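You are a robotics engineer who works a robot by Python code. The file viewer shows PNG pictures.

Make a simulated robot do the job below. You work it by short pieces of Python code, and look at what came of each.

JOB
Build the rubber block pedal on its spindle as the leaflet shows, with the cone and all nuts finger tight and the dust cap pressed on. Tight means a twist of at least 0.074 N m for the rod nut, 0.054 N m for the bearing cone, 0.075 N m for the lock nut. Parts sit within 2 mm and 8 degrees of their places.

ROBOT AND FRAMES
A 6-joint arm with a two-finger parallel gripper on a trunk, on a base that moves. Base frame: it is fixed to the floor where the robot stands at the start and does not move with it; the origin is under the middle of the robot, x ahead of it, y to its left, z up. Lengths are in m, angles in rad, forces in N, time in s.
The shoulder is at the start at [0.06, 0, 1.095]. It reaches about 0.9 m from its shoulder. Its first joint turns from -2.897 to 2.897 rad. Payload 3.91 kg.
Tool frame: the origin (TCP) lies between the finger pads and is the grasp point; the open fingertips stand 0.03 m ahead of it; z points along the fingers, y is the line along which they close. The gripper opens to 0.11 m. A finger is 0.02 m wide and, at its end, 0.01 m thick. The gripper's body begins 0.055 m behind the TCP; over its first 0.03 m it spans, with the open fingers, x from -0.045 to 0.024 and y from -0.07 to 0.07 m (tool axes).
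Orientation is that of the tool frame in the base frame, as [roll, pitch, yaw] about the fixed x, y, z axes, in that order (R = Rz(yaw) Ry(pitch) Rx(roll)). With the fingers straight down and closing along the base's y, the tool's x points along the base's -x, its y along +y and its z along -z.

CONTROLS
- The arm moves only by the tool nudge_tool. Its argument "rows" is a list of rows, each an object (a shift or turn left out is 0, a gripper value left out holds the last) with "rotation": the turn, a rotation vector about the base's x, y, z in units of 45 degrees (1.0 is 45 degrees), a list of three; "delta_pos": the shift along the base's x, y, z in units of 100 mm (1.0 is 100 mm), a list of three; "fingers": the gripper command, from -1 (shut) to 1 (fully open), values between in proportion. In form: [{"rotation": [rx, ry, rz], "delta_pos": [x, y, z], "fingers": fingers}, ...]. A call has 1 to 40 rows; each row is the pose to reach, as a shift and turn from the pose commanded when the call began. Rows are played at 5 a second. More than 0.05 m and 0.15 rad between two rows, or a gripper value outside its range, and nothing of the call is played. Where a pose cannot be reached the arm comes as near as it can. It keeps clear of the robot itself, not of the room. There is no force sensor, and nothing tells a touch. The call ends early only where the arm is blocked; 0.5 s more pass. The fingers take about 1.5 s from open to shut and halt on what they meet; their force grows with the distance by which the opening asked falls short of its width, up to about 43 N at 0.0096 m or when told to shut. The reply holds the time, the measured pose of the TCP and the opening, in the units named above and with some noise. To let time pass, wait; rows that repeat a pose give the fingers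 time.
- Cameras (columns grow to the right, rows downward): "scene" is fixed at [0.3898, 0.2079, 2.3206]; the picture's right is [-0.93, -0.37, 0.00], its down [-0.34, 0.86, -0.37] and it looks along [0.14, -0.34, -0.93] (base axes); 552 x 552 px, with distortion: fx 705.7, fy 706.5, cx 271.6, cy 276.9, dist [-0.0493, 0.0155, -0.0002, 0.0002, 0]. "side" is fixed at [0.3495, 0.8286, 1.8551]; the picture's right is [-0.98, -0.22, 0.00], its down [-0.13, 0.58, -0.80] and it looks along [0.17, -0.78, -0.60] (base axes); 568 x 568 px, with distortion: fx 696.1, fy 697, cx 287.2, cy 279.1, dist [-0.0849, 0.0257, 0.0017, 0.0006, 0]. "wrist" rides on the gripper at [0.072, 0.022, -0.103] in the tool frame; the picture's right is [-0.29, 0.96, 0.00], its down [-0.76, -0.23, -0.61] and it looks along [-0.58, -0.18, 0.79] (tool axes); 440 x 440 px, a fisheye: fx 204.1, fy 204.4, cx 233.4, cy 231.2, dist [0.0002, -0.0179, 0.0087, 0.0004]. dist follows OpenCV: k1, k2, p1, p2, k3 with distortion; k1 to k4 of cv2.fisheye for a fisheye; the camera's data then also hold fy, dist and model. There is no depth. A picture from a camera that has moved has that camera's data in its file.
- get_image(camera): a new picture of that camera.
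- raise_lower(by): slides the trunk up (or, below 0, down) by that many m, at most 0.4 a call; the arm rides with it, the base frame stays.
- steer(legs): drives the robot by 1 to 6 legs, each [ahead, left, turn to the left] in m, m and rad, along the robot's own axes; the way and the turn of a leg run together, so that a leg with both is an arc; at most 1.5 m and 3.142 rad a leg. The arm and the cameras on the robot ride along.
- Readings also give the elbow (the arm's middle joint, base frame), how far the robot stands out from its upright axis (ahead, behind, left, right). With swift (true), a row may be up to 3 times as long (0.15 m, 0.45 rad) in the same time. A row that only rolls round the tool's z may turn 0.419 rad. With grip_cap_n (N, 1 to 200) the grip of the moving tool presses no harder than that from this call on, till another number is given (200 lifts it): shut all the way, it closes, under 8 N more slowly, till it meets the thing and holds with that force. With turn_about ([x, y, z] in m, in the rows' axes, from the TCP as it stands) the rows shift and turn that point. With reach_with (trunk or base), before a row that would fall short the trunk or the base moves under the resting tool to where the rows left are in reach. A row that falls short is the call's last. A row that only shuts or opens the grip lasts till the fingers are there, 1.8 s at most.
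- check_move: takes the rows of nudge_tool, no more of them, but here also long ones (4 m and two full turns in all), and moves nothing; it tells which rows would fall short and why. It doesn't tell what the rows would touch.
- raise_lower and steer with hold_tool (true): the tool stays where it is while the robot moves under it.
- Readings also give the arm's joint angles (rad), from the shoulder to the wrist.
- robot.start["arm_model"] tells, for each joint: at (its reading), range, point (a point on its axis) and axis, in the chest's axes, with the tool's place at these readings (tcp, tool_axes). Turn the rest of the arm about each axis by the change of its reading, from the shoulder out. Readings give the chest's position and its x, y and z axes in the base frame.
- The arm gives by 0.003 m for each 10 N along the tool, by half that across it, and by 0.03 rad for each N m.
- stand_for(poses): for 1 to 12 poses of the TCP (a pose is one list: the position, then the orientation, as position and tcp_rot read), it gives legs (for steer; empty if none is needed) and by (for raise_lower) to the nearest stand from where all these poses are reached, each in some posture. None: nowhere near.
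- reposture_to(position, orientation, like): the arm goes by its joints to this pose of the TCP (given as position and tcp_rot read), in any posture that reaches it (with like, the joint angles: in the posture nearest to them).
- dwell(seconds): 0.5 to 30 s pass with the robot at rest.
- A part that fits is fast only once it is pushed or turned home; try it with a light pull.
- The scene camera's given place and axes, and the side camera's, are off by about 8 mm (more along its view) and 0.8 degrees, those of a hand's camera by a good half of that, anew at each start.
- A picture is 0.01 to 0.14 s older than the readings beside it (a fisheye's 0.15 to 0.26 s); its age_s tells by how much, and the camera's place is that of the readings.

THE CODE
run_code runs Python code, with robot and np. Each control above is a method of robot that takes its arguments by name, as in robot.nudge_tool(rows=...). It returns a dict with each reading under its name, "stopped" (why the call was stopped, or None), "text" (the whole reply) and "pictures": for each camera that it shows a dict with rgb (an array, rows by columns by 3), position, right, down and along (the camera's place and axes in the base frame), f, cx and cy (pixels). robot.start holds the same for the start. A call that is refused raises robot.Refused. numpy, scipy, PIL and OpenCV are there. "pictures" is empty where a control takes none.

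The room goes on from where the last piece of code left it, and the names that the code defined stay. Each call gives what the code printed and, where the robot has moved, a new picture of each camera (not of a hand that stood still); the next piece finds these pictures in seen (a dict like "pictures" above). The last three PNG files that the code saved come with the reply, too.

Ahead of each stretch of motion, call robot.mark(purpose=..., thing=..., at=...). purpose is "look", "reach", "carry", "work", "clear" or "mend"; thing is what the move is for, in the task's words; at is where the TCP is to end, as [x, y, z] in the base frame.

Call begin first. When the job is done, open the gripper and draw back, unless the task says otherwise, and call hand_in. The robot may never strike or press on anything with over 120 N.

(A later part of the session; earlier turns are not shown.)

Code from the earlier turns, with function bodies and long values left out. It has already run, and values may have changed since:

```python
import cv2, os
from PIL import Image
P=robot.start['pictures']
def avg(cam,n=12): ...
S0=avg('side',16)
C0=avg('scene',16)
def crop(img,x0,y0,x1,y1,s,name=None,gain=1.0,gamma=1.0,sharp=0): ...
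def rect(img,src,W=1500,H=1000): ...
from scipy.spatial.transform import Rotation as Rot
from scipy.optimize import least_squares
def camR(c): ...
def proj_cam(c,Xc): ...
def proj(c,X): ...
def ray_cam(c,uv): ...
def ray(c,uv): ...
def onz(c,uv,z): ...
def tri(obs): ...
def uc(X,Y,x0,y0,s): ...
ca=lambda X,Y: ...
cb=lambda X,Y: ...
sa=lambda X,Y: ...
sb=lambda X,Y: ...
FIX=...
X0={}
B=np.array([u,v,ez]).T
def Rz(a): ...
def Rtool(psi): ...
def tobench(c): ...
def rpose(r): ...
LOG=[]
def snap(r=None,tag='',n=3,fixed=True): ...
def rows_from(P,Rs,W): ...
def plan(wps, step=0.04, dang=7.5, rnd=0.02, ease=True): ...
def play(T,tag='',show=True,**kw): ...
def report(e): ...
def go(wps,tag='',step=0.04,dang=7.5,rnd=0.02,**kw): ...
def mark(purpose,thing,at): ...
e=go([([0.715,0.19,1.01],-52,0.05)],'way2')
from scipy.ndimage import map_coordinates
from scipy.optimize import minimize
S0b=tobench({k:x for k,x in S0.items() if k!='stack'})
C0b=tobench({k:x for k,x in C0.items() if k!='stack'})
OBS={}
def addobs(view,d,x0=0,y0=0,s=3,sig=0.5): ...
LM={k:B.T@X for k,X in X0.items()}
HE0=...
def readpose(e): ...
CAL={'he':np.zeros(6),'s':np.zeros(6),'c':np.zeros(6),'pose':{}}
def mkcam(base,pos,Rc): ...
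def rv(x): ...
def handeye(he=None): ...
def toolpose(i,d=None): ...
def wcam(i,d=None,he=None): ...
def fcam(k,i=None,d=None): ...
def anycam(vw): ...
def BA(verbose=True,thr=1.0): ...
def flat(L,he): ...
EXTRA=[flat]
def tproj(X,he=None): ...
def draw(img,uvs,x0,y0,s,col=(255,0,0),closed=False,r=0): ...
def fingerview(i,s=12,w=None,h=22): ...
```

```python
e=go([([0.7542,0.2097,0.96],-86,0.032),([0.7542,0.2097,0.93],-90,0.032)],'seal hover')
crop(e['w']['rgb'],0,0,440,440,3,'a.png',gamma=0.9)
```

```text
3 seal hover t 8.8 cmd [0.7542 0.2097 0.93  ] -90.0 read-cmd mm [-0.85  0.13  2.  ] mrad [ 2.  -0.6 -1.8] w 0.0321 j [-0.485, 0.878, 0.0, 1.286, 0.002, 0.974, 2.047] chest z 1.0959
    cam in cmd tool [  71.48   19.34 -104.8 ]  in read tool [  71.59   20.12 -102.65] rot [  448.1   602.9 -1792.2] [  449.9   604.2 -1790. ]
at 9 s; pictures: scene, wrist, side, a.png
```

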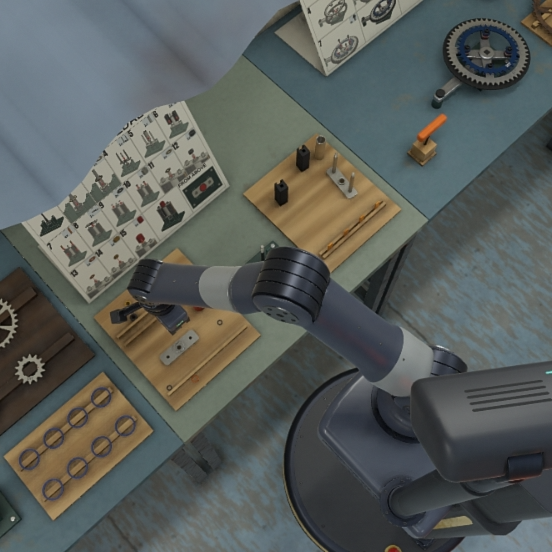

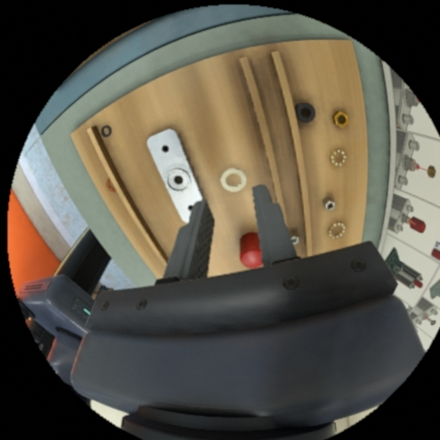

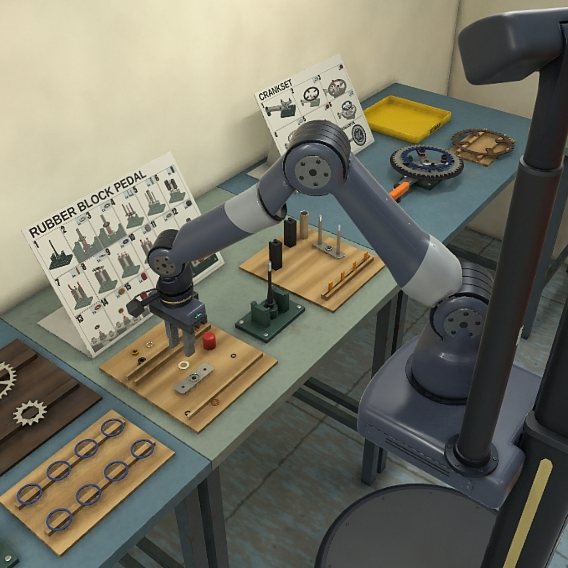

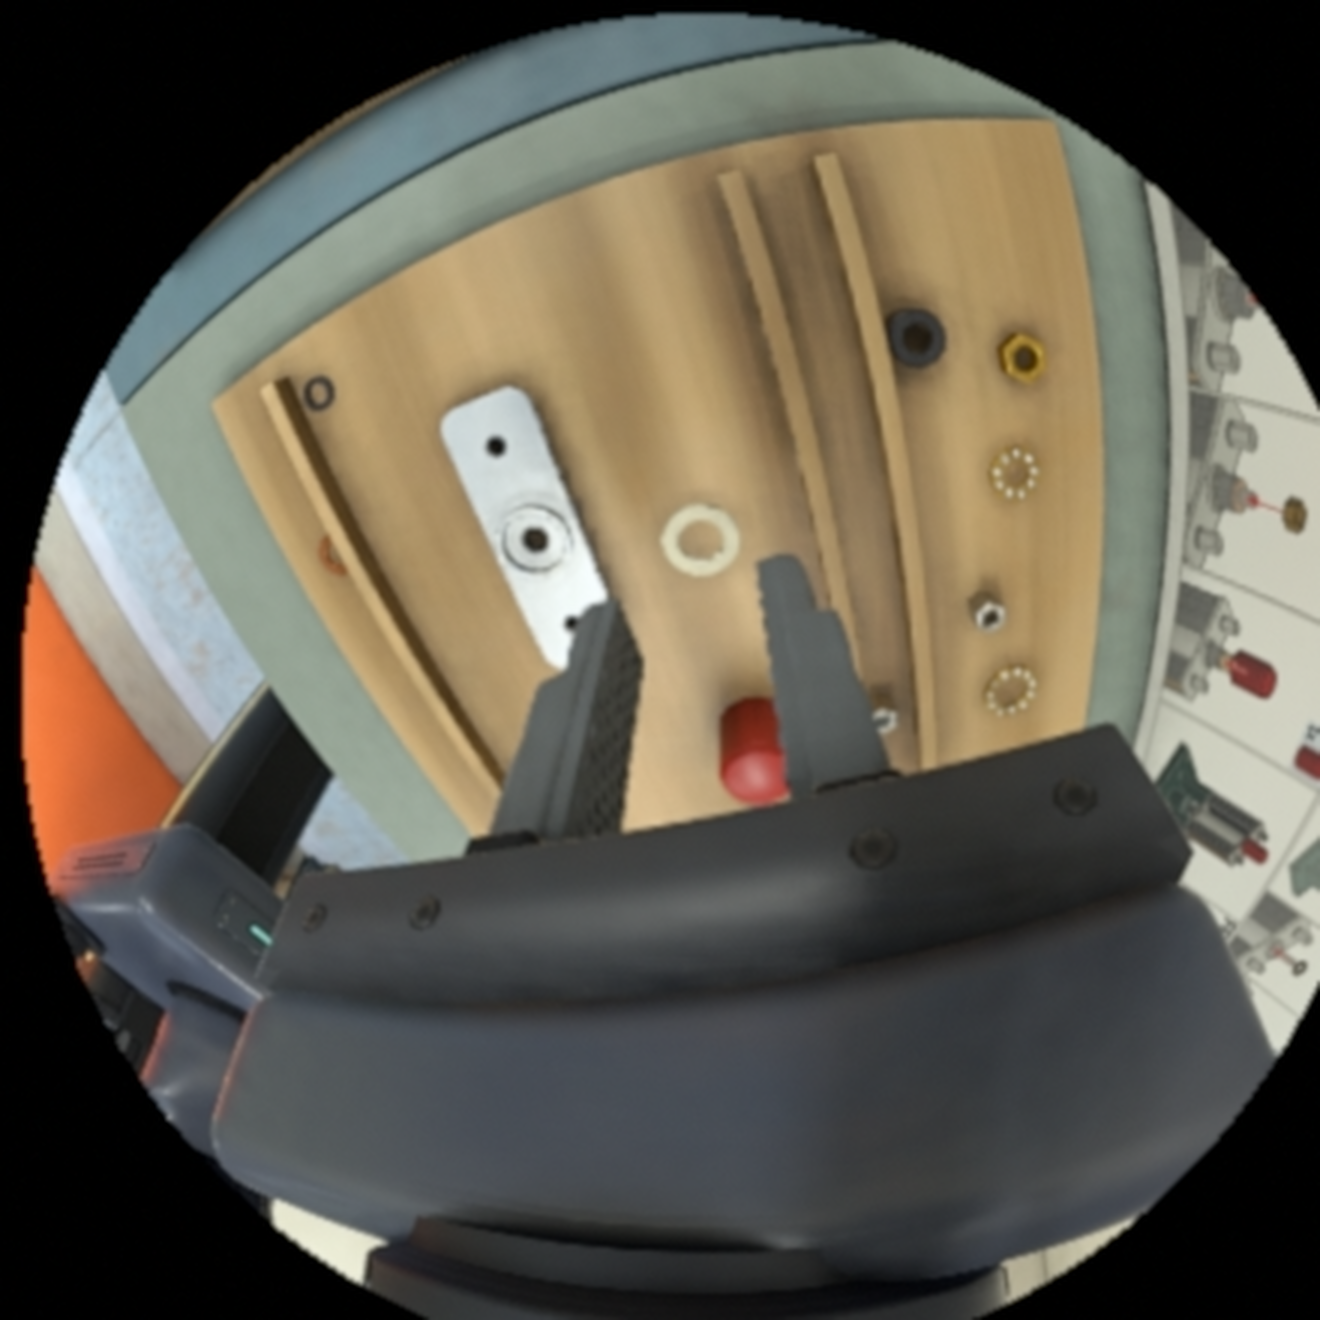

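```python
def samp(img,uv,order=3):
    uv=np.asarray(uv);sh=uv.shape[:-1];q=uv.reshape(-1,2)
    mx=q[:,0].astype(np.float32).reshape(-1,1);my=q[:,1].astype(np.float32).reshape(-1,1)
    x0=int(max(0,np.floor(q[:,0].min())-6));y0=int(max(0,np.floor(q[:,1].min())-6))
    sub=img[y0:int(q[:,1].max())+8,x0:int(q[:,0].max())+8]
    if sub.size==0: return np.zeros(sh+(3,))
    return np.stack([map_coordinates(sub[...,k],[q[:,1]-y0,q[:,0]-x0],order=order,mode='nearest') for k in range(3)],-1).reshape(sh+(3,))
def ortho(c,X,rad,res,a=None,b=None):
    # picture of plane through X; up = +u, right = -v by default
    a=np.array([0,-1,0.]) if a is None else np.array(a,float); b=np.array([-1,0,0.]) if b is None else np.array(b,float)
    rx,ry=(rad,rad) if np.isscalar(rad) else rad
    n=int(round(rx/res));m=int(round(ry/res))
    gx,gy=np.meshgrid(np.arange(-n,n+1)*res,np.arange(-m,m+1)*res)
    Pw=np.array(X)+gx[...,None]*a+gy[...,None]*b
    return samp(c['rgb'],proj(c,Pw.reshape(-1,3)).reshape(gx.shape+(2,)))
def sym(c,X,rad,search=0.002,rin=0):
    res=rad/25;im=ortho(c,X,rad+search+3*res,res).astype(np.float32);n=im.shape[0]//2
    gx,gy=np.meshgrid(np.arange(-25,26),np.arange(-25,26));rr=np.hypot(gx,gy);m=(rr<=25)&(rr>=rin/res)
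    gx=gx[m].astype(np.float32)[:,None];gy=gy[m].astype(np.float32)[:,None]
    def f(d):
        A=np.stack([map_coordinates(im[...,k],[n+d[1]+gy[:,0],n+d[0]+gx[:,0]],order=1,mode='nearest') for k in range(3)],1)
        Bm=A[::-1];A=A-A.mean(0);Bm=Bm-Bm.mean(0)
        return 1-(A*Bm).sum()/(A*A).sum()
    k=search/res;g=np.linspace(-k,k,9)
    best=min(((f((a,b)),a,b) for a in g for b in g))
    s=minimize(f,best[1:],method='Nelder-Mead',options={'xatol':0.02,'fatol':1e-5,'initial_simplex':np.array(best[1:])+np.array([[0,0],[1,0],[0,1]])})
    d=s.x*res
    return np.array(X)+[-d[1],-d[0],0],s.fun
RAD=dict(washA=.0075,washB=.007,oh1=.006,oh2=.006,ohc=.006,seal=.0135,scr1=.0065,scr2=.0065,scr3=.0065,scr4=.0065,bigret=.013,smallret=.011,lock=.008)
def tile(ims,cols):
    h=max(i.shape[0] for i in ims);w=max(i.shape[1] for i in ims)
    rows=(len(ims)+cols-1)//cols;o=np.zeros((rows*(h+3),cols*(w+3),3),np.uint8)
    for j,i in enumerate(ims):o[(j//cols)*(h+3):(j//cols)*(h+3)+i.shape[0],(j%cols)*(w+3):(j%cols)*(w+3)+i.shape[1]]=i
    return o
def u8(im,gamma=1.0,gain=1.0): return np.ascontiguousarray((np.clip(im*gain/255,0,1)**gamma*255).astype(np.uint8))
def patch(c,X,rad=0.015,n=100,label='',circ=(),gamma=0.9,grid=0):
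    res=rad/n;im=u8(ortho(c,X,rad,res),gamma)
    for a,b in (((n-6,n),(n+6,n)),((n,n-6),(n,n+6))):cv2.line(im,a,b,(255,0,0),1)
    for r_ in circ: cv2.circle(im,(n*16,n*16),int(r_/res*16),(0,255,0),1,cv2.LINE_AA,4)
    if grid:
        for k in range(-int(rad/grid),int(rad/grid)+1):
            x=int(round(n+k*grid/res));L=12 if k%5==0 else 5
            cv2.line(im,(x,2*n),(x,2*n-L),(255,255,0),1);cv2.line(im,(0,x),(L,x),(255,255,0),1)
    cv2.putText(im,label,(3,14),0,0.45,(0,0,255),1,cv2.LINE_AA);return im
def auto(view,names,search=0.003,sig=0.15,thr=0.15):
    c=anycam(view);ims=[]
    for k in names:
        X,f=sym(c,LM[k],RAD[k],search)
        if f<thr: OBS[(view,k)]=(proj(c,X)[0],sig)
        ims.append(patch(c,X,0.015,70,f'{view} {k} {f:.2f}'))
    return ims
addobs(3,dict(washB=(319,393),oh2=(496,445),ohc=(535,540),seal=(700,539),b1c3=(212,402),b1c2=(1057,121),nutA=(990,617),smallret=(1015,473),lock=(1024,358),cone=(916,337),bigret=(1011,691),nutB=(882,720),oh1=(573,624)))
BA(False)
ims=auto(3,['washB','oh2','ohc','seal','smallret','bigret','lock'],0.0015)+auto(2,['washA','washB','oh1','oh2','ohc','seal','smallret','scr1'],0.0015)+auto(1,['washA','washB','oh1','oh2','scr1','scr2','scr3'],0.0015)+auto(0,['oh1','oh2','ohc','seal','scr1','scr2'],0.0015)
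for k in 'sc': ims+=auto(k,['washA','oh1','oh2','ohc','seal','scr1','scr2','scr3'],0.0015,0.2)
BA()
Image.fromarray(tile(ims,9)).save('a.png')
c=wcam(3)
Image.fromarray(tile([patch(c,LM[k],0.018,200,k,grid=0.001) for k in ['seal','ohc','cone','lock','smallret','bigret','nutA','nutB','washB']],3)).save('b.png')
```

```text
cost 38.3 he [-2.8842  1.1412 -1.9095  5.5634  1.7423  9.5451] sd [1.1189 1.0329 3.3923 2.5546 2.6653 3.6367]
s [ 2.08   -7.5651 -0.1315  9.7073 -4.5388 -8.2625] c [ 2.3127 -3.4542 -7.6501  3.846  10.3403 -4.2936]
c rms 0.11  []
s rms 0.1  []
1 rms 0.39 [ 0.5 -0.1 -0.4 -0.2 -0.8  0. ] [('nutA', [-0.3, 1.4])]
2 rms 0.19 [-0.3 -0.2  0.2 -0.4  0.1  0.5] []
0 rms 0.32 [-0.3  0.3  0.3 -0.2  1.2  0.5] []
3 rms 0.2 [ 0.1  0.1 -0.1 -0.3  0.1 -0.5] []
at 9 s; pictures: a.png, b.png
```

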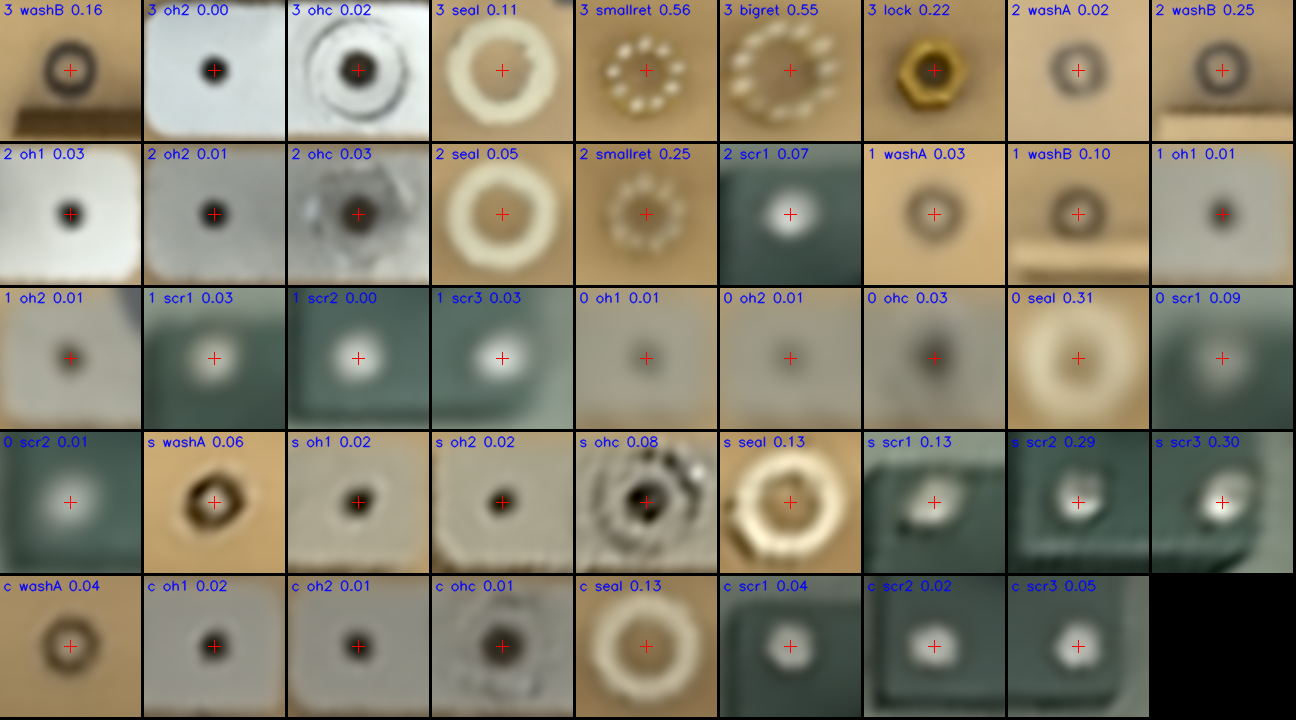

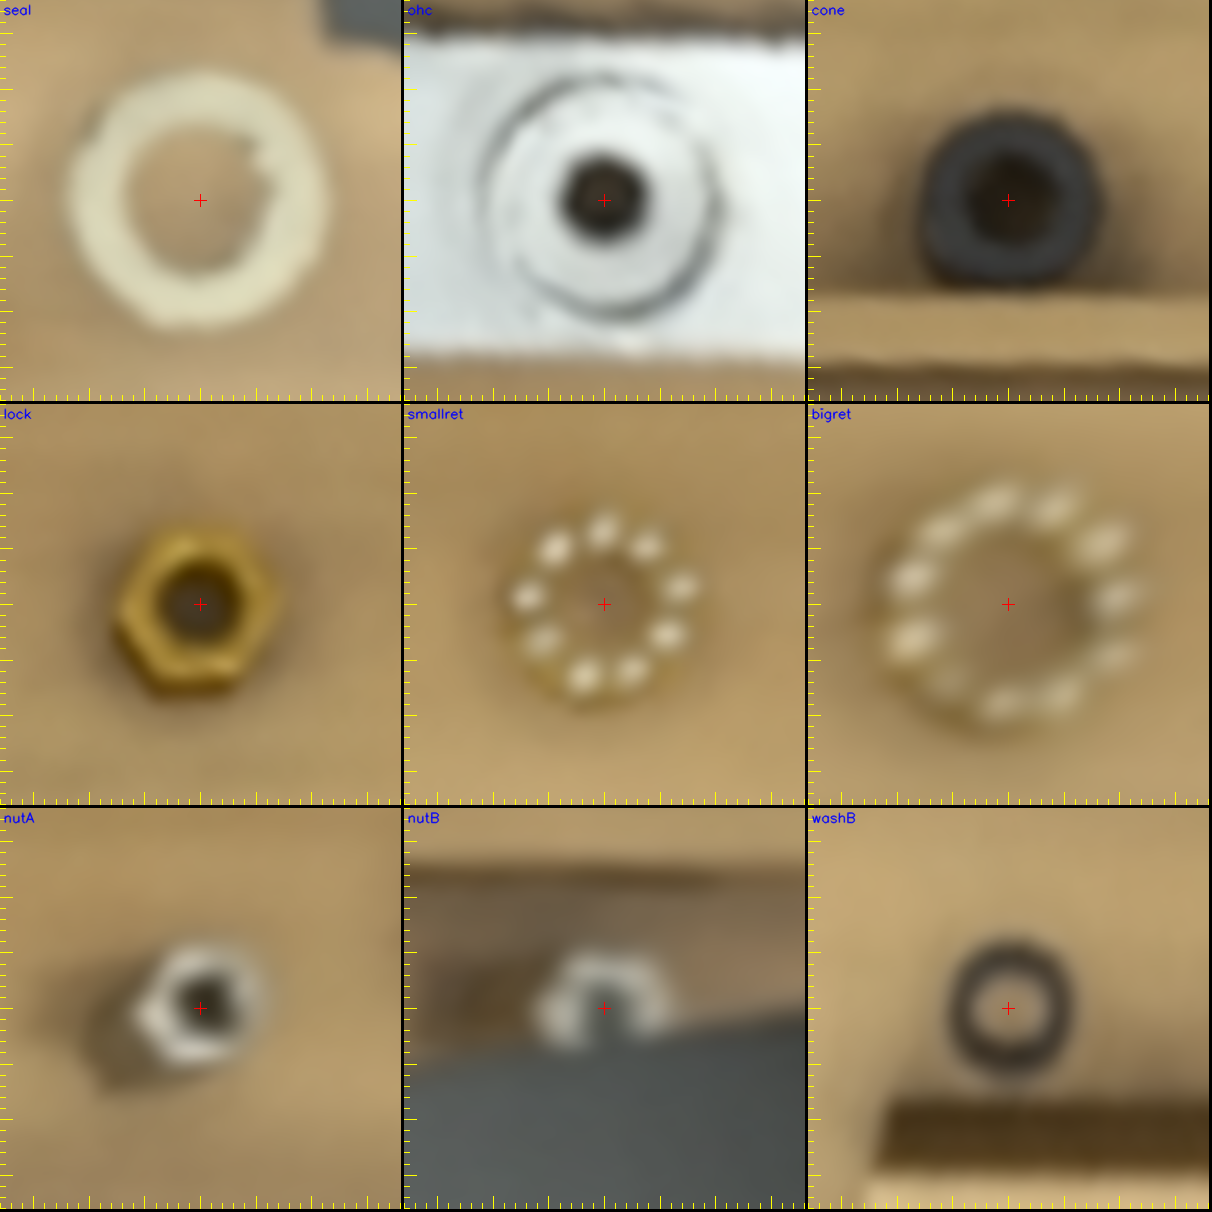

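```python
def edgefind(img,uv,nrm,rng=2.5,sign=0):
    t=np.arange(-rng-1,rng+1.001,0.1)
    uv=np.atleast_2d(uv);nrm=np.atleast_2d(nrm)
    tg=np.stack([-nrm[:,1],nrm[:,0]],1)
    pr=np.mean([samp(img,uv[:,None,:]+t[None,:,None]*nrm[:,None,:]+o*tg[:,None,:]) for o in(-.5,0,.5)],0)
    g=pr[:,10:]-pr[:,:-10];tt=t[5:-5]
    m=np.linalg.norm(g,axis=2) if sign==0 else sign*g.mean(2)*1.73
    ok=np.abs(tt)<=rng+1e-6;m=m[:,ok];tt=tt[ok]
    j=m.argmax(1);st=m[np.arange(len(j)),j];st[(j==0)|(j==len(tt)-1)]=0
    j=np.clip(j,1,len(tt)-2);a,b,c=[m[np.arange(len(j)),j+k] for k in(-1,0,1)]
    off=tt[j]+0.1*np.clip(0.5*(a-c)/(a-2*b+c-1e-9),-1,1)
    return uv+off[:,None]*nrm,st
# rough finger model from the corner clicks
cl={(0,-1):(139,192,212,213),(0,1):(285,154,648-440,208),(2,-1):(172,182,233,1087-880),(2,1):(245,163,637-440,1094-880),(1,1):(266,158,643-440,650-440)}
def f(x):
    return np.concatenate([tproj([x[0],x[1]+sg*(LOG[i]['width']/2+x[3]),x[2]])[0]-uc(X,Y,x0,y0,10) for (i,sg),(x0,y0,X,Y) in cl.items()])
s=least_squares(f,[0.01,0,0.03,0],x_scale=1e-3);print(s.x*1e3,s.fun)
FM=dict(a=s.x[0],b=s.x[0]-0.02,y0=s.x[1],z=s.x[2],g=s.x[3])
def fingerview(i,s=12,w=None,h=26):
    e=LOG[i];w=e['width'] if w is None else w;out=[]
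    for sg in (-1,1):
        c=tproj([0.0,sg*(w/2+.003),0.02])[0].round().astype(int)
        x0,y0=c[0]-h,c[1]-h
        im=crop(e['w']['rgb'],x0,y0,x0+2*h,y0+2*h,s,gamma=0.7)
        y=FM['y0']+sg*(w/2+FM['g']);a,b,z=FM['a'],FM['b'],FM['z']
        draw(im,tproj([[a,y,0],[a,y,z],[b,y,z],[b,y,0]]),x0,y0,s)
        draw(im,tproj([[a,y,z],[a,y+sg*.01,z],[a,y+sg*.01,0.01]]),x0,y0,s,(0,255,0))
        out.append(im)
    return np.hstack(out)
Image.fromarray(np.vstack([fingerview(i,9) for i in (0,2,3)])).save('a.png')
def sideview(i,k='s',s=12,h=25,w=None):
    c=fcam(k,i);p,R=toolpose(i);w=LOG[i]['width'] if w is None else w
    cc=proj(c,p+R@[0,0,0.015])[0].round().astype(int);x0,y0=cc-h
    im=crop(c['rgb'],x0,y0,x0+2*h,y0+2*h,s,gamma=0.75)
    for sg in(-1,1):
        y=sg*w/2
        draw(im,proj(c,p+np.array([[.01,y,.03],[.01,y+sg*.01,.03],[-.01,y+sg*.01,.03],[-.01,y,.03]])@R.T),x0,y0,s,closed=True)
    return im
Image.fromarray(tile([sideview(i,s=9,h=36) for i in range(4)],2)).save('b.png')
```

```text
[ 8.4387  0.0711 23.7409  0.9971] [ 0.2014 -0.2417  0.4762  0.0678 -0.2479 -0.0451 -0.0118 -0.1341 -0.3946  0.3195]
at 9 s; pictures: a.png, b.png
```

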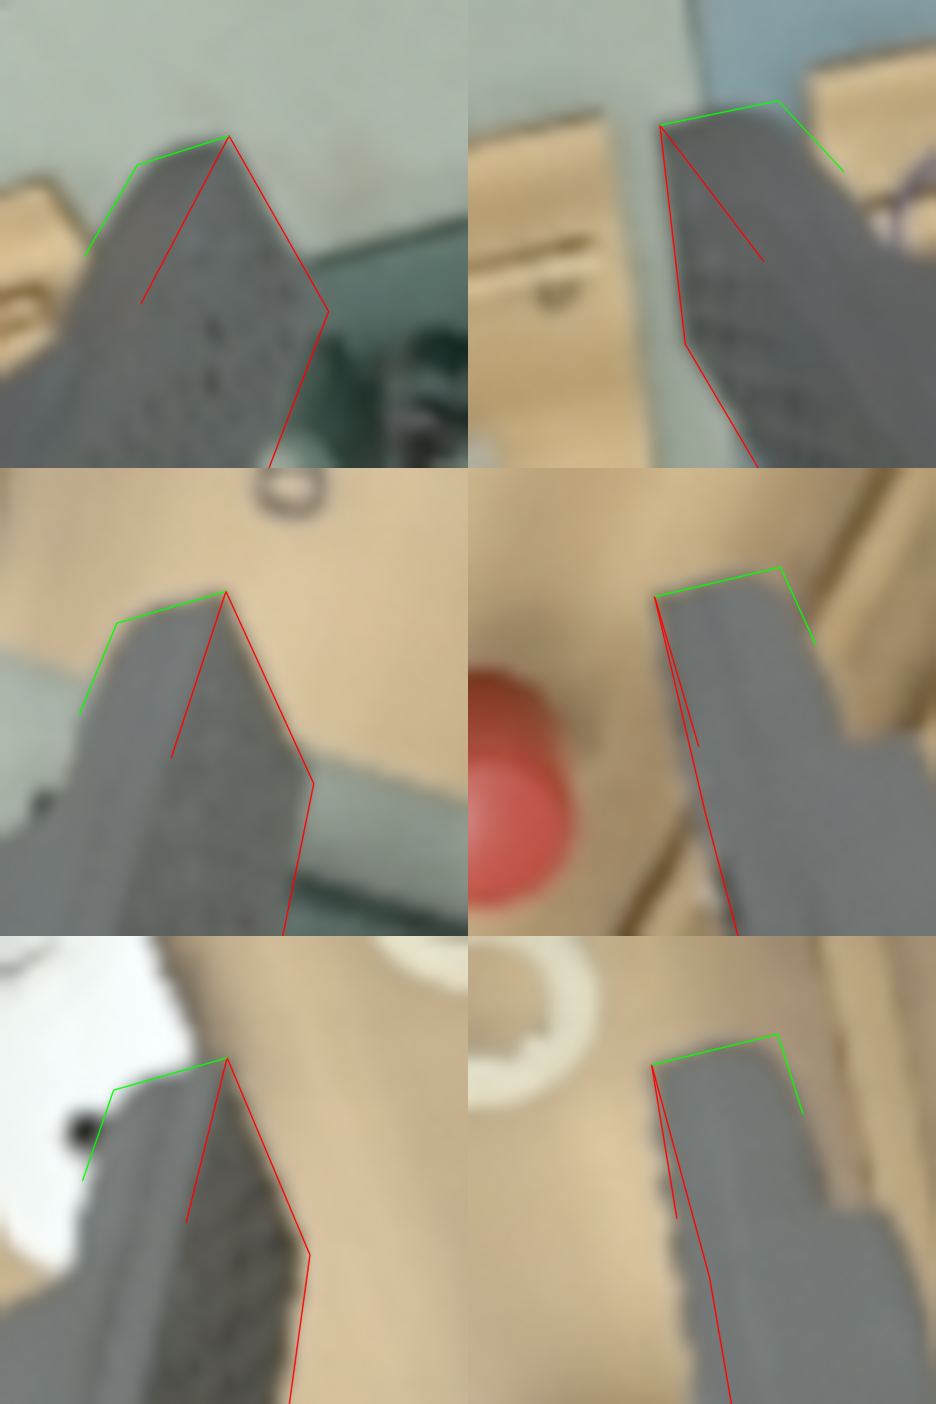

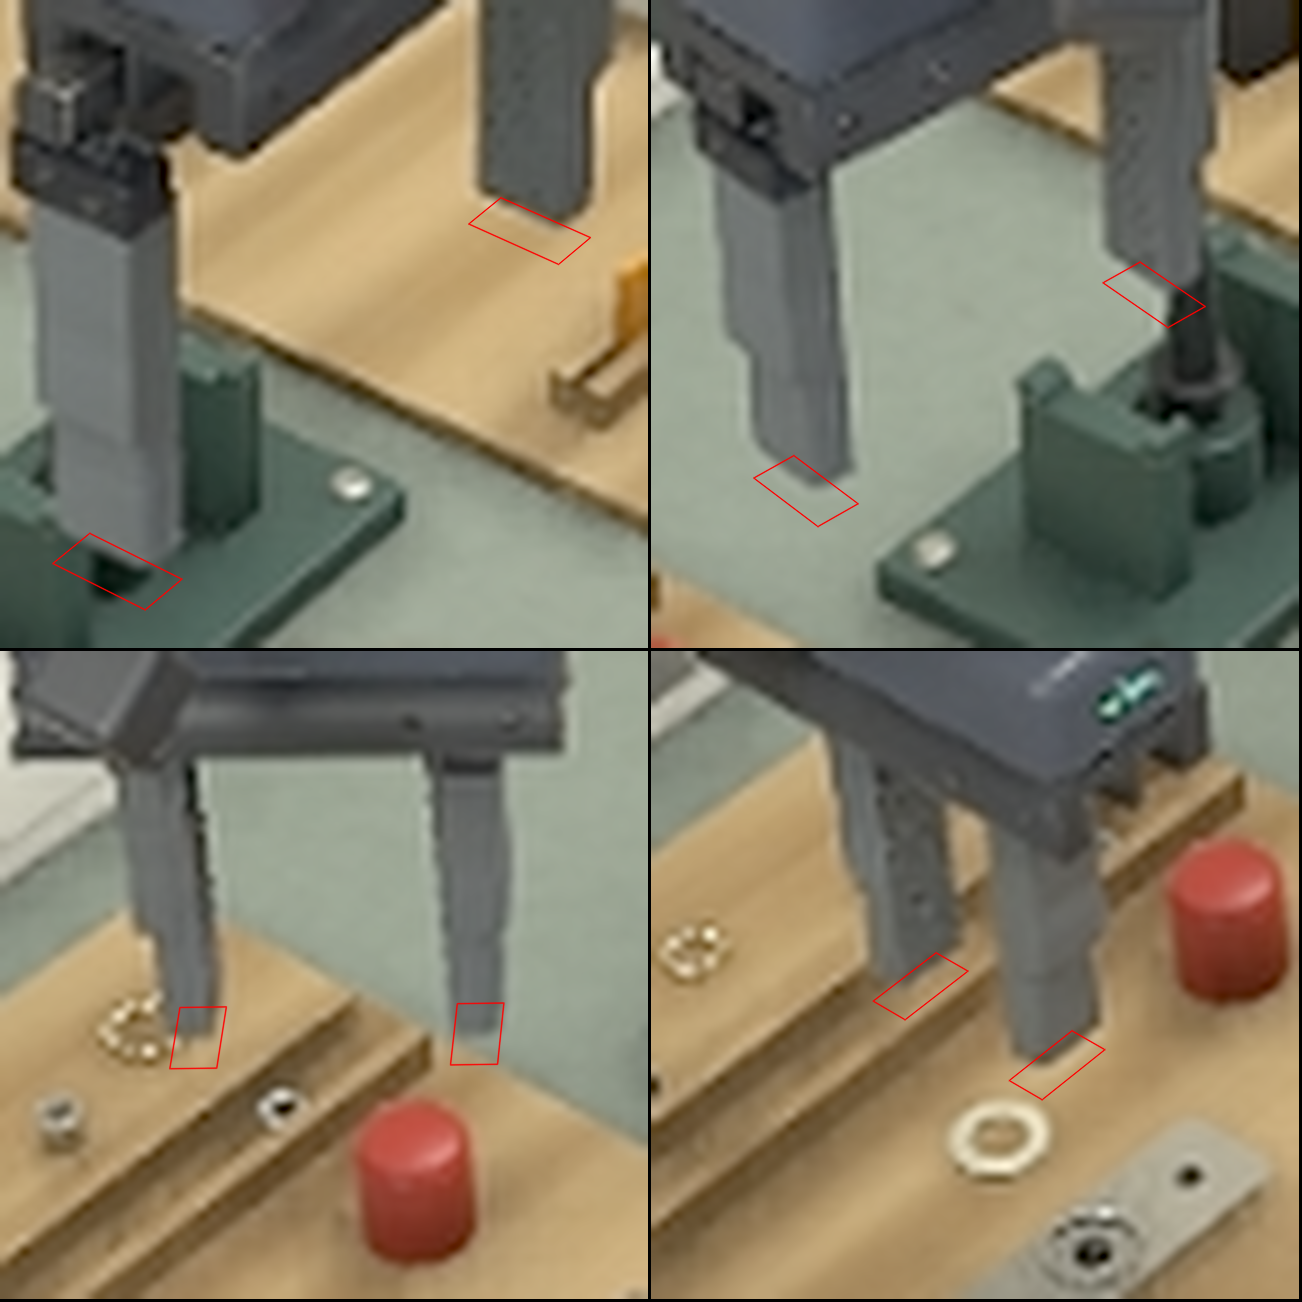

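```python
HEZ=CAL['he'][2]
EXTRA=[flat,lambda L,he:(he[2]-HEZ)/1e-5]
def dev(i):
    p,R=toolpose(i);e=LOG[i]
    return (p-e['cmd_p'])*1e3,Rot.from_matrix(R@e['cmd_R'].T).as_rotvec()*1e3
for i in range(4):print(i,*dev(i))
print({k:LM[k] for k in ('seal','b1c2','b1c3','b1c4','washA','washB')})
TIP=0.0237
def track(i,names,search=0.003,thr=0.2,show=True,sig=0.15):
    # pose of one view from known landmarks
    i=i%len(LOG);ims=[];got={}
    for it,sr in enumerate((search,0.0007)):
        c=wcam(i);got={};ims=[]
        for k in names:
            X,f=sym(c,LM[k],RAD[k],sr)
            if f<thr:got[k]=proj(c,X)[0]
            ims.append(patch(c,X,0.015,60,f'{k} {f:.2f}'))
        for k in names: OBS.pop((i,k),None)
        for k in got: OBS[(i,k)]=(got[k],sig)
        pnp(i,verbose=(it==1))
    return ims
def pnp(i,verbose=True,skip=()):
    i=i%len(LOG)
    ob=[(LM[k],uv,sg,k) for (a,k),(uv,sg) in OBS.items() if a==i and k not in skip]
    if not ob: return
    X=np.array([o[0] for o in ob]);UV=np.array([o[1] for o in ob]);SG=np.array([o[2] for o in ob])
    def f(d): return np.r_[((proj(wcam(i,d),X)-UV)/SG[:,None]).ravel(),d[:3]/0.0005,d[3:]/0.002]
    s=least_squares(f,CAL['pose'].get(i,np.zeros(6)),x_scale=1e-3,loss='soft_l1',f_scale=2);CAL['pose'][i]=s.x
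    if verbose:
        r_=proj(wcam(i),X)-UV
        p,R=toolpose(i)
        print('pnp',i,'d',np.round(s.x*1e3,1),'res',{o[3]:np.round(a,1).tolist() for o,a in zip(ob,r_)})
        print('    true-cmd',*[np.round(a,2) for a in dev(i)],'tip at',p+R@[0,0,TIP])
e=go([([0.7545,0.2090,0.8885],None,0.031)],'seal down',step=0.02)
crop(e['w']['rgb'],60,30,380,290,4,'a.png',gamma=0.9)
```

```text
0 [-0.908   0.1145 -0.389 ] [-1.096   2.3291 -0.7724]
1 [ 0.1035 -0.902  -0.5296] [-1.3059  4.6755 -2.9179]
2 [-0.6917 -1.1867  1.0455] [-0.674   6.2706 -1.9331]
3 [-1.515  -0.2503  1.8675] [ 1.2156 -0.9817 -1.5201]
{'seal': array([0.7534, 0.2098, 0.8675]), 'b1c2': array([0.8896, 0.318 , 0.8639]), 'b1c3': array([0.6121, 0.3194, 0.8637]), 'b1c4': array([0.6111, 0.0817, 0.8639]), 'washA': array([0.6915, 0.127 , 0.8658]), 'washB': array([0.6576, 0.2984, 0.8658])}
4 seal down t 10.1 cmd [0.7545 0.209  0.8885] -90.0 read-cmd mm [-0.46  1.26 -0.3 ] mrad [-2.   1.6 -3.8] w 0.0317 j [-0.483, 0.96, 0.0, 1.285, 0.0, 0.897, 2.049] chest z 1.0959
    cam in cmd tool [  72.22   21.01 -103.  ]  in read tool [  70.83   21.04 -103.48] rot [  447.9   609.4 -1792.4] [  448.    605.4 -1789.7]
at 10 s; pictures: scene, wrist, side, a.png
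```

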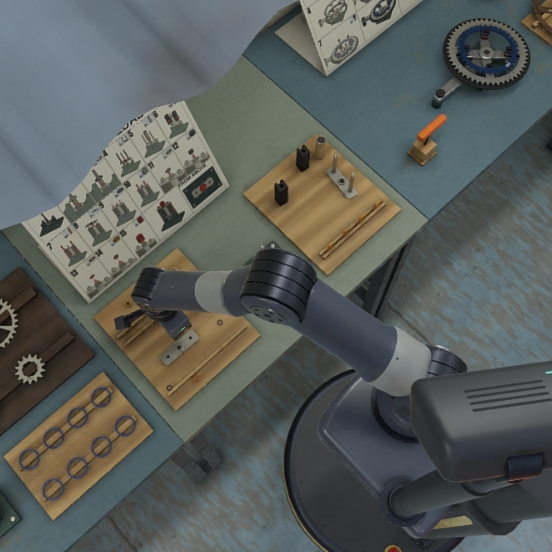

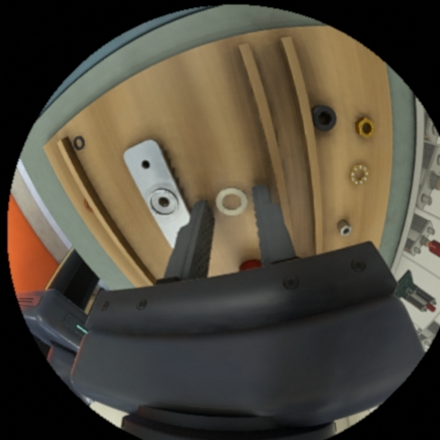

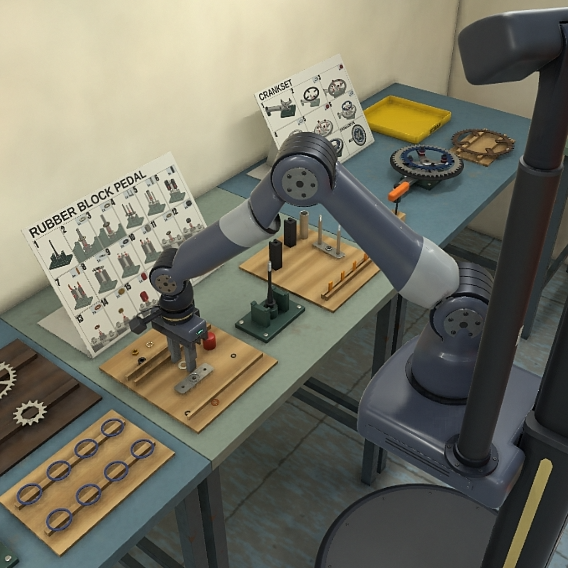

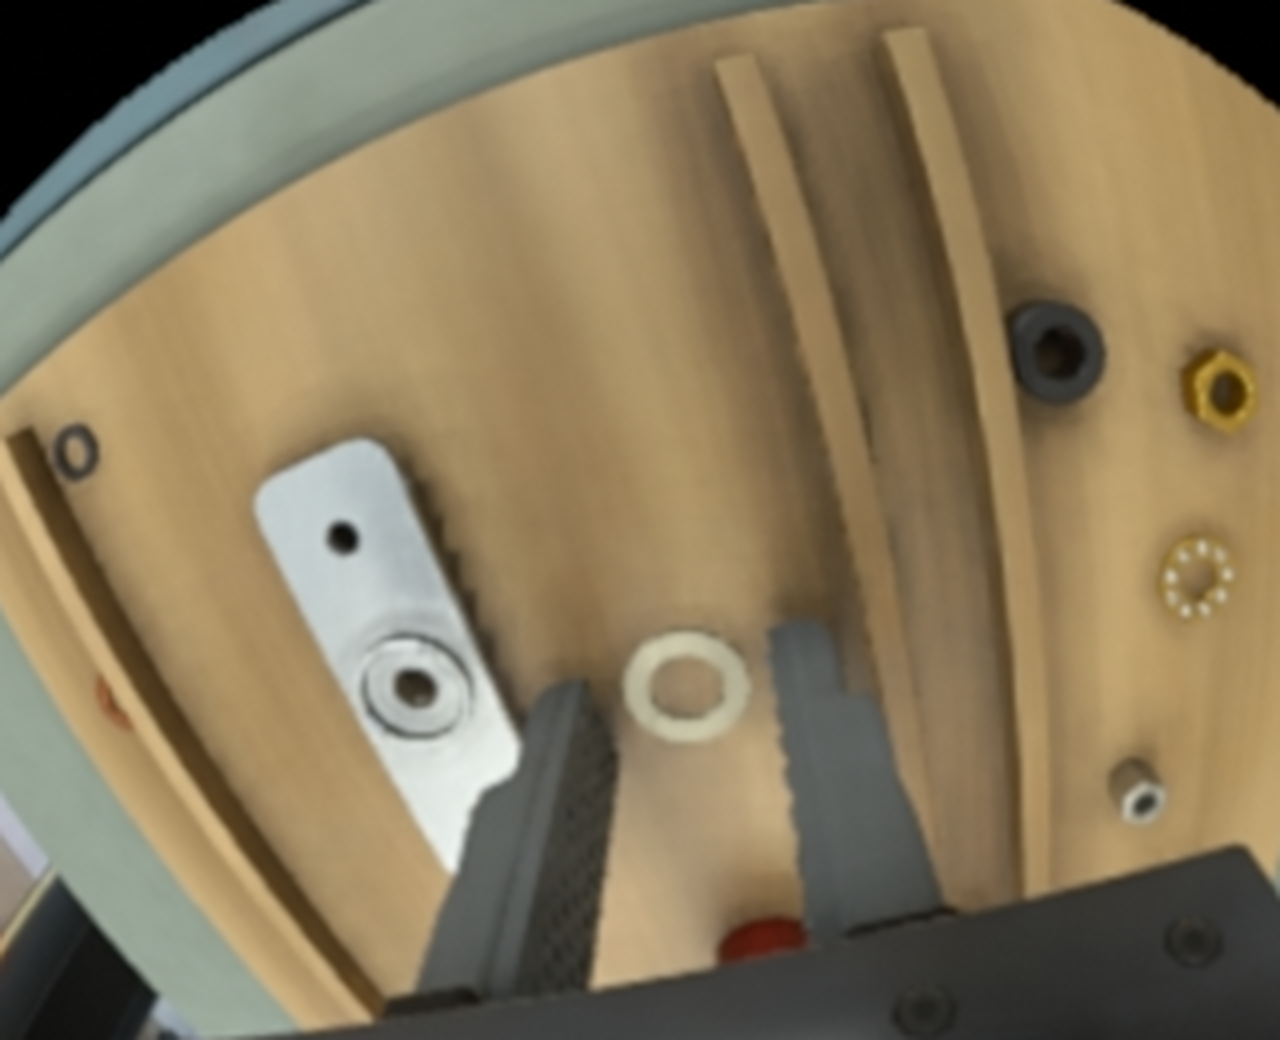

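```python
addobs(4,dict(lock=(1226,392),cone=(1058,352),smallret=(1199,578),nutA=(1142,803),washB=(76,452),rail1a=(905,35),rail2a=(735,60)),60,30,4,0.4)
addobs(3,dict(rail1a=(826,157),rail2a=(731,176)))
ims=auto(4,['oh2','ohc','seal'],0.002)
BA()
for i in range(5):print(i,*dev(i))
p,R=toolpose(4);print('tip',p+R@[0,0,TIP],{k:LM[k] for k in ('seal','b1c2','b1c3','washB','oh2')})
Image.fromarray(tile(ims,3)).save('a.png')
Image.fromarray(sideview(4,s=12,h=36)).save('b.png')
```

```text
cost 49.0 he [-2.5526  1.6364 -1.9095  4.1021  2.338  10.6719] sd [1.051  0.9868 0.01   2.4685 2.6195 3.5367]
s [-1.3027 -3.9785  3.0499  9.9546 -4.4601 -7.3916] c [ 0.6653 -2.6293 -2.6375  4.1315 10.3418 -3.7412]
c rms 0.11  []
s rms 0.1  []
1 rms 0.39 [ 0.5 -0.2 -0.5 -0.1 -1.   0. ] [('nutA', [-0.2, 1.4])]
2 rms 0.2 [-0.2 -0.3 -0.2 -0.4  0.1  0.5] []
0 rms 0.33 [-0.4  0.3  0.4 -0.1  1.2  0.4] []
3 rms 0.23 [ 0.1  0.4 -1.1 -0.7  0.  -0.5] []
4 rms 0.12 [ 0.  -0.2  1.4  0.7  0.4  0.1] []
0 [-0.9882  0.1733 -0.2913] [-0.9885  2.3093 -0.8315]
1 [ 0.1331 -0.9792 -0.6279] [-1.2792  4.5157 -2.9267]
2 [-0.6247 -1.2411  0.6482] [-0.7357  6.2465 -2.0033]
3 [-1.5393  0.0187  0.8404] [ 0.8784 -1.1183 -1.4662]
4 [-0.8138  0.2053  1.4431] [-1.4333  2.3255 -3.0057]
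tip [0.7536 0.2092 0.8662] {'seal': array([0.7537, 0.2102, 0.8654]), 'b1c2': array([0.8904, 0.3192, 0.862 ]), 'b1c3': array([0.6115, 0.3204, 0.8619]), 'washB': array([0.6573, 0.2992, 0.8639]), 'oh2': array([0.7081, 0.2586, 0.8698])}
at 10 s; pictures: a.png, b.png
```

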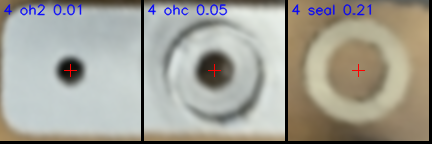

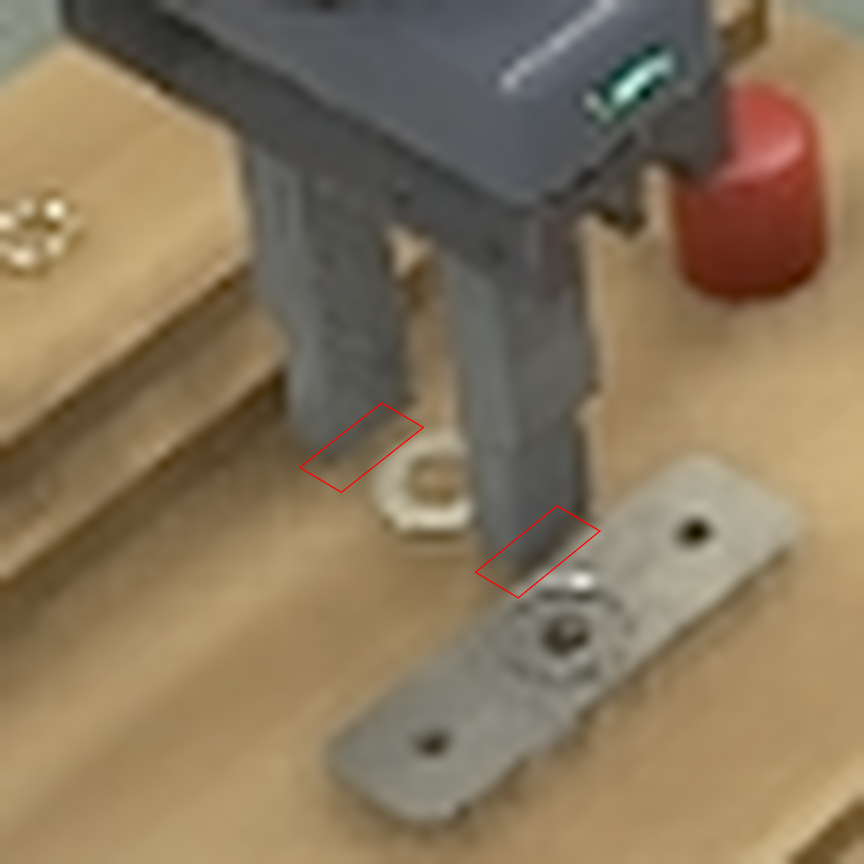

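```python
def rest(tag='rest',t=0.5):
    r=robot.dwell(seconds=t);e=snap(r,tag);report(e);return e
e=rest()
def flow(i,j,pts,h=10):
    out=[]
    A=LOG[i]['w']['rgb'].mean(2).astype(np.float32);Bm=LOG[j]['w']['rgb'].mean(2).astype(np.float32)
    for uv in pts:
        x,y=np.round(uv).astype(int)
        a=A[y-h:y+h+1,x-h:x+h+1]
        def f(d):
            gy,gx=np.mgrid[-h:h+1,-h:h+1]
            b=map_coordinates(Bm[y-h-8:y+h+9,x-h-8:x+h+9],[gy+h+8+d[1],gx+h+8+d[0]],order=3,mode='nearest')
            return ((b-b.mean())/b.std()-(a-a.mean())/a.std()).ravel()
        out.append(least_squares(f,[0.01,0.01],diff_step=None,x_scale=1,jac='3-point').x)
    return np.array(out)
nm=['oh2','ohc','seal','cone','lock','smallret','nutA','washB','rail1a']
print(flow(4,5,proj(wcam(4),[LM[k] for k in nm])))
print(LOG[4]['w']['age_s'],LOG[5]['w']['age_s'])
```

```text
5 rest t 10.6 cmd [0.7545 0.209  0.8885] -90.0 read-cmd mm [-0.46  1.26  0.  ] mrad [-2.  -0.6 -3.8] w 0.0317 j [-0.483, 0.96, 0.0, 1.285, 0.0, 0.897, 2.049] chest z 1.0959
    cam in cmd tool [  72.18   20.92 -103.3 ]  in read tool [  70.79   21.18 -103.43] rot [  448.    608.6 -1792.6] [  446.6   606.5 -1789.1]
[[-0.9847  1.0338]
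 [-0.8209  1.2984]
 [ 0.0657  1.1048]
 [ 1.063   0.473 ]
 [ 1.2513  0.6407]
 [ 1.0073  0.9887]
 [ 0.7275  1.3832]
 [-1.3739  0.6639]
 [ 0.6553 -0.661 ]]
0.172 0.181
at 11 s; pictures: scene, wrist, side
```

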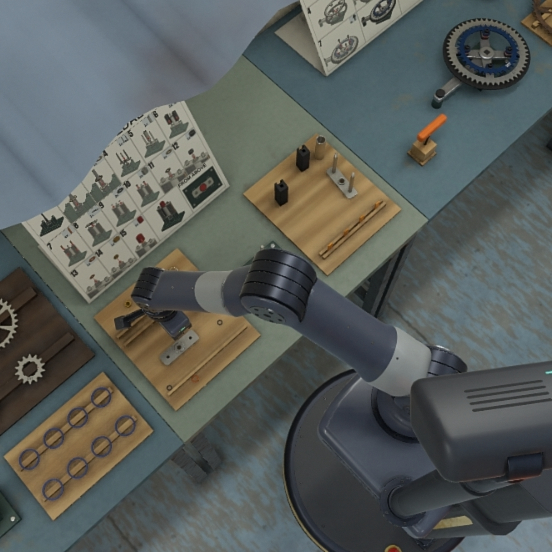

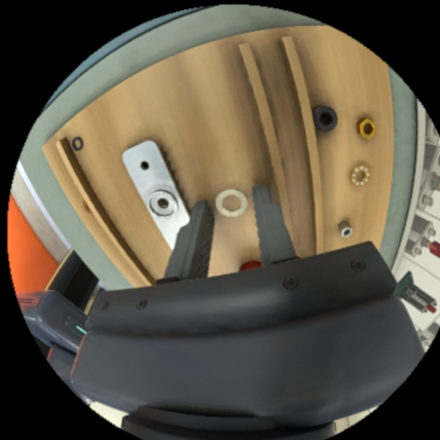

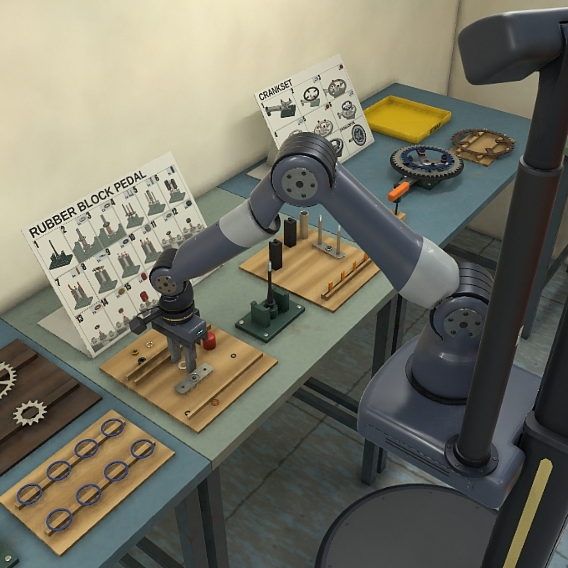

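```python
fl=flow(4,5,[OBS[(4,k)][0] for k in nm if (4,k) in OBS])
for k,d in zip([k for k in nm if (4,k) in OBS],fl): OBS[(5,k)]=(OBS[(4,k)][0]+d,OBS[(4,k)][1])
for k in list(OBS):
    if k[0]==4: OBS.pop(k)
RAD['seal']=0.0125
ims=auto(5,['oh2','ohc','seal'],0.002,thr=0.25)
PRI={0:[.001]*3+[.002]*3,1:[.0012]*3+[.002]*3,2:[.0012]*3+[.002,.002,.008],3:[.0007,.0007,.0015,.002,.002,.004]}
def pri(i): return np.array(PRI.get(i,[.0005]*3+[.0015]*3))
import inspect
def BA(verbose=True,thr=1.0,views=None):
    allv=sorted({a for a,_ in OBS if not isinstance(a,str)})
    views=allv if views is None else views
    O={k:x for k,x in OBS.items() if isinstance(k[0],str) or k[0] in views}
    names=sorted({b for _,b in O});ni={n:j for j,n in enumerate(names)}
    x0=np.r_[CAL['he'],CAL['s'],CAL['c'],np.ravel([CAL['pose'].get(i,np.zeros(6)) for i in views]),np.ravel([LM[n] for n in names])]
    o=18+6*len(views);G={}
    for (a,b),(uv,sg) in O.items(): G.setdefault(a,[]).append((ni[b],uv,sg))
    G={a:(np.array([t[0] for t in l]),np.array([t[1] for t in l]),np.array([t[2] for t in l])) for a,l in G.items()}
    L0=x0[o:].copy();SP=np.array([pri(i) for i in views]);vi={a:j for j,a in enumerate(views)}
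    def one(a,x):
        idx,uv,sg=G[a];X=x[o:].reshape(-1,3)
        if a=='s':c=fcam('s',d=x[6:12])
        elif a=='c':c=fcam('c',d=x[12:18])
        else: j=vi[a];c=wcam(a,x[18+6*j:24+6*j],x[:6])
        return proj(c,X[idx])-uv
    def rest_(x):
        X=x[o:].reshape(-1,3);L=dict(LM);L.update({n:X[j] for n,j in ni.items()})
        return np.concatenate([x[:3]/0.004,x[3:6]/0.007,x[6:9]/0.008,x[9:12]/0.012,x[12:15]/0.008,x[15:18]/0.012,(x[18:o].reshape(-1,6)/SP).ravel(),(x[o:]-L0)/0.05]+[np.ravel(f(L,x[:6])) for f in EXTRA])
    x=x0.copy();h=1e-6;n=len(x)
    for it in range(6):
        H=np.zeros((n,n));g=np.zeros(n);cost=0
        for a,(idx,uv,sg) in G.items():
            r0=one(a,x);z=(r0/sg[:,None]).ravel();w=(1+z*z/4)**-0.25/np.repeat(sg,2)
            J=np.zeros((len(z),n))
            cols=range(6,12) if a=='s' else range(12,18) if a=='c' else list(range(6))+list(range(18+6*vi[a],24+6*vi[a]))
            for k in cols:
                y=x.copy();y[k]+=h;J[:,k]=(one(a,y)-r0).ravel()/h
            for k in range(3):
                y=x.copy();y[o+k::3]+=h;d=(one(a,y)-r0)/h
                for m,j in enumerate(idx):J[2*m:2*m+2,o+3*j+k]=d[m]
            J*=w[:,None];rr=r0.ravel()*w;H+=J.T@J;g+=J.T@rr;cost+=rr@rr
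        r0=rest_(x)
        if it==0:
            Jr=np.zeros((len(r0),n))
            for k in range(n):
                y=x.copy();y[k]+=h;Jr[:,k]=(rest_(y)-r0)/h
        H+=Jr.T@Jr;g+=Jr.T@r0;cost+=r0@r0
        x=x-np.linalg.solve(H,g)
    CAL['he']=x[:6];CAL['s']=x[6:12];CAL['c']=x[12:18]
    for j,i in enumerate(views):CAL['pose'][i]=x[18+6*j:24+6*j]
    sd=np.sqrt(np.diag(np.linalg.inv(H)))
    for nn,j in ni.items():LM[nn]=x[o+3*j:o+3*j+3].copy();SD[nn]=sd[o+3*j:o+3*j+3]
    if verbose:
        print('cost',round(cost,1),'he',np.round(x[:6]*1e3,2),'sd',np.round(sd[:6]*1e3,2))
        for a in G:
            r_=one(a,x);bad=[(names[G[a][0][j]],np.round(r_[j],1).tolist()) for j in range(len(r_)) if np.abs(r_[j]).max()>max(thr*0.5,3*G[a][2][j])]
            if bad or a in views[-4:]:print(a,'rms',np.round(np.sqrt((r_**2).mean()),2),np.round(CAL['pose'][a]*1e3,1) if a in views else '',bad)
SD={}
BA()
for i in (0,1,2,3,5):print(i,*dev(i))
p,R=toolpose(5);print('tip',p+R@[0,0,TIP],{k:LM[k] for k in ('seal','b1c2','b1c3','washB','oh2')})
def f(x):
    return np.concatenate([tproj([x[0],x[1]+sg*(LOG[i]['width']/2+x[3]),x[2]])[0]-uc(X,Y,x0,y0,10) for (i,sg),(x0,y0,X,Y) in cl.items()])
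s=least_squares(f,[0.01,0,0.03,0],x_scale=1e-3);print(s.x*1e3)
```

```text
cost 71.5 he [-2.67  1.96 -1.91  4.94  2.66  8.91] sd [1.24 1.18 0.01 2.62 2.9  3.75]
1 rms 0.4 [ 1.1 -0.3 -0.8 -0.3 -0.3 -0.1] []
2 rms 0.2 [-0.2 -0.4 -0.2 -0.  -0.3  0.7] []
3 rms 0.2 [ 0.   0.3 -0.8 -0.5  0.1 -0.8] []
5 rms 0.08 [-0.  -0.1  0.1  0.2  0.2  0.2] []
0 [-1.2101  0.3815  0.11  ] [-1.2724  1.7269 -0.956 ]
1 [ 0.7235 -1.1199 -0.9426] [-1.4628  5.1907 -3.0703]
2 [-0.6698 -1.4161  0.6925] [-0.3487  5.8043 -1.8092]
3 [-1.6034 -0.0481  1.1524] [ 1.0166 -1.0673 -1.7947]
5 [-0.8253  0.2783  0.3945] [-1.7195  0.7181 -2.8562]
tip [0.7537 0.2092 0.8652] {'seal': array([0.7541, 0.2101, 0.8663]), 'b1c2': array([0.8907, 0.3185, 0.8628]), 'b1c3': array([0.6124, 0.3203, 0.8626]), 'washB': array([0.6581, 0.299 , 0.8647]), 'oh2': array([0.7086, 0.2585, 0.8707])}
[ 8.7629  0.7965 23.7702  0.999 ]
at 11 s; pictures: none, as the robot has not moved
```

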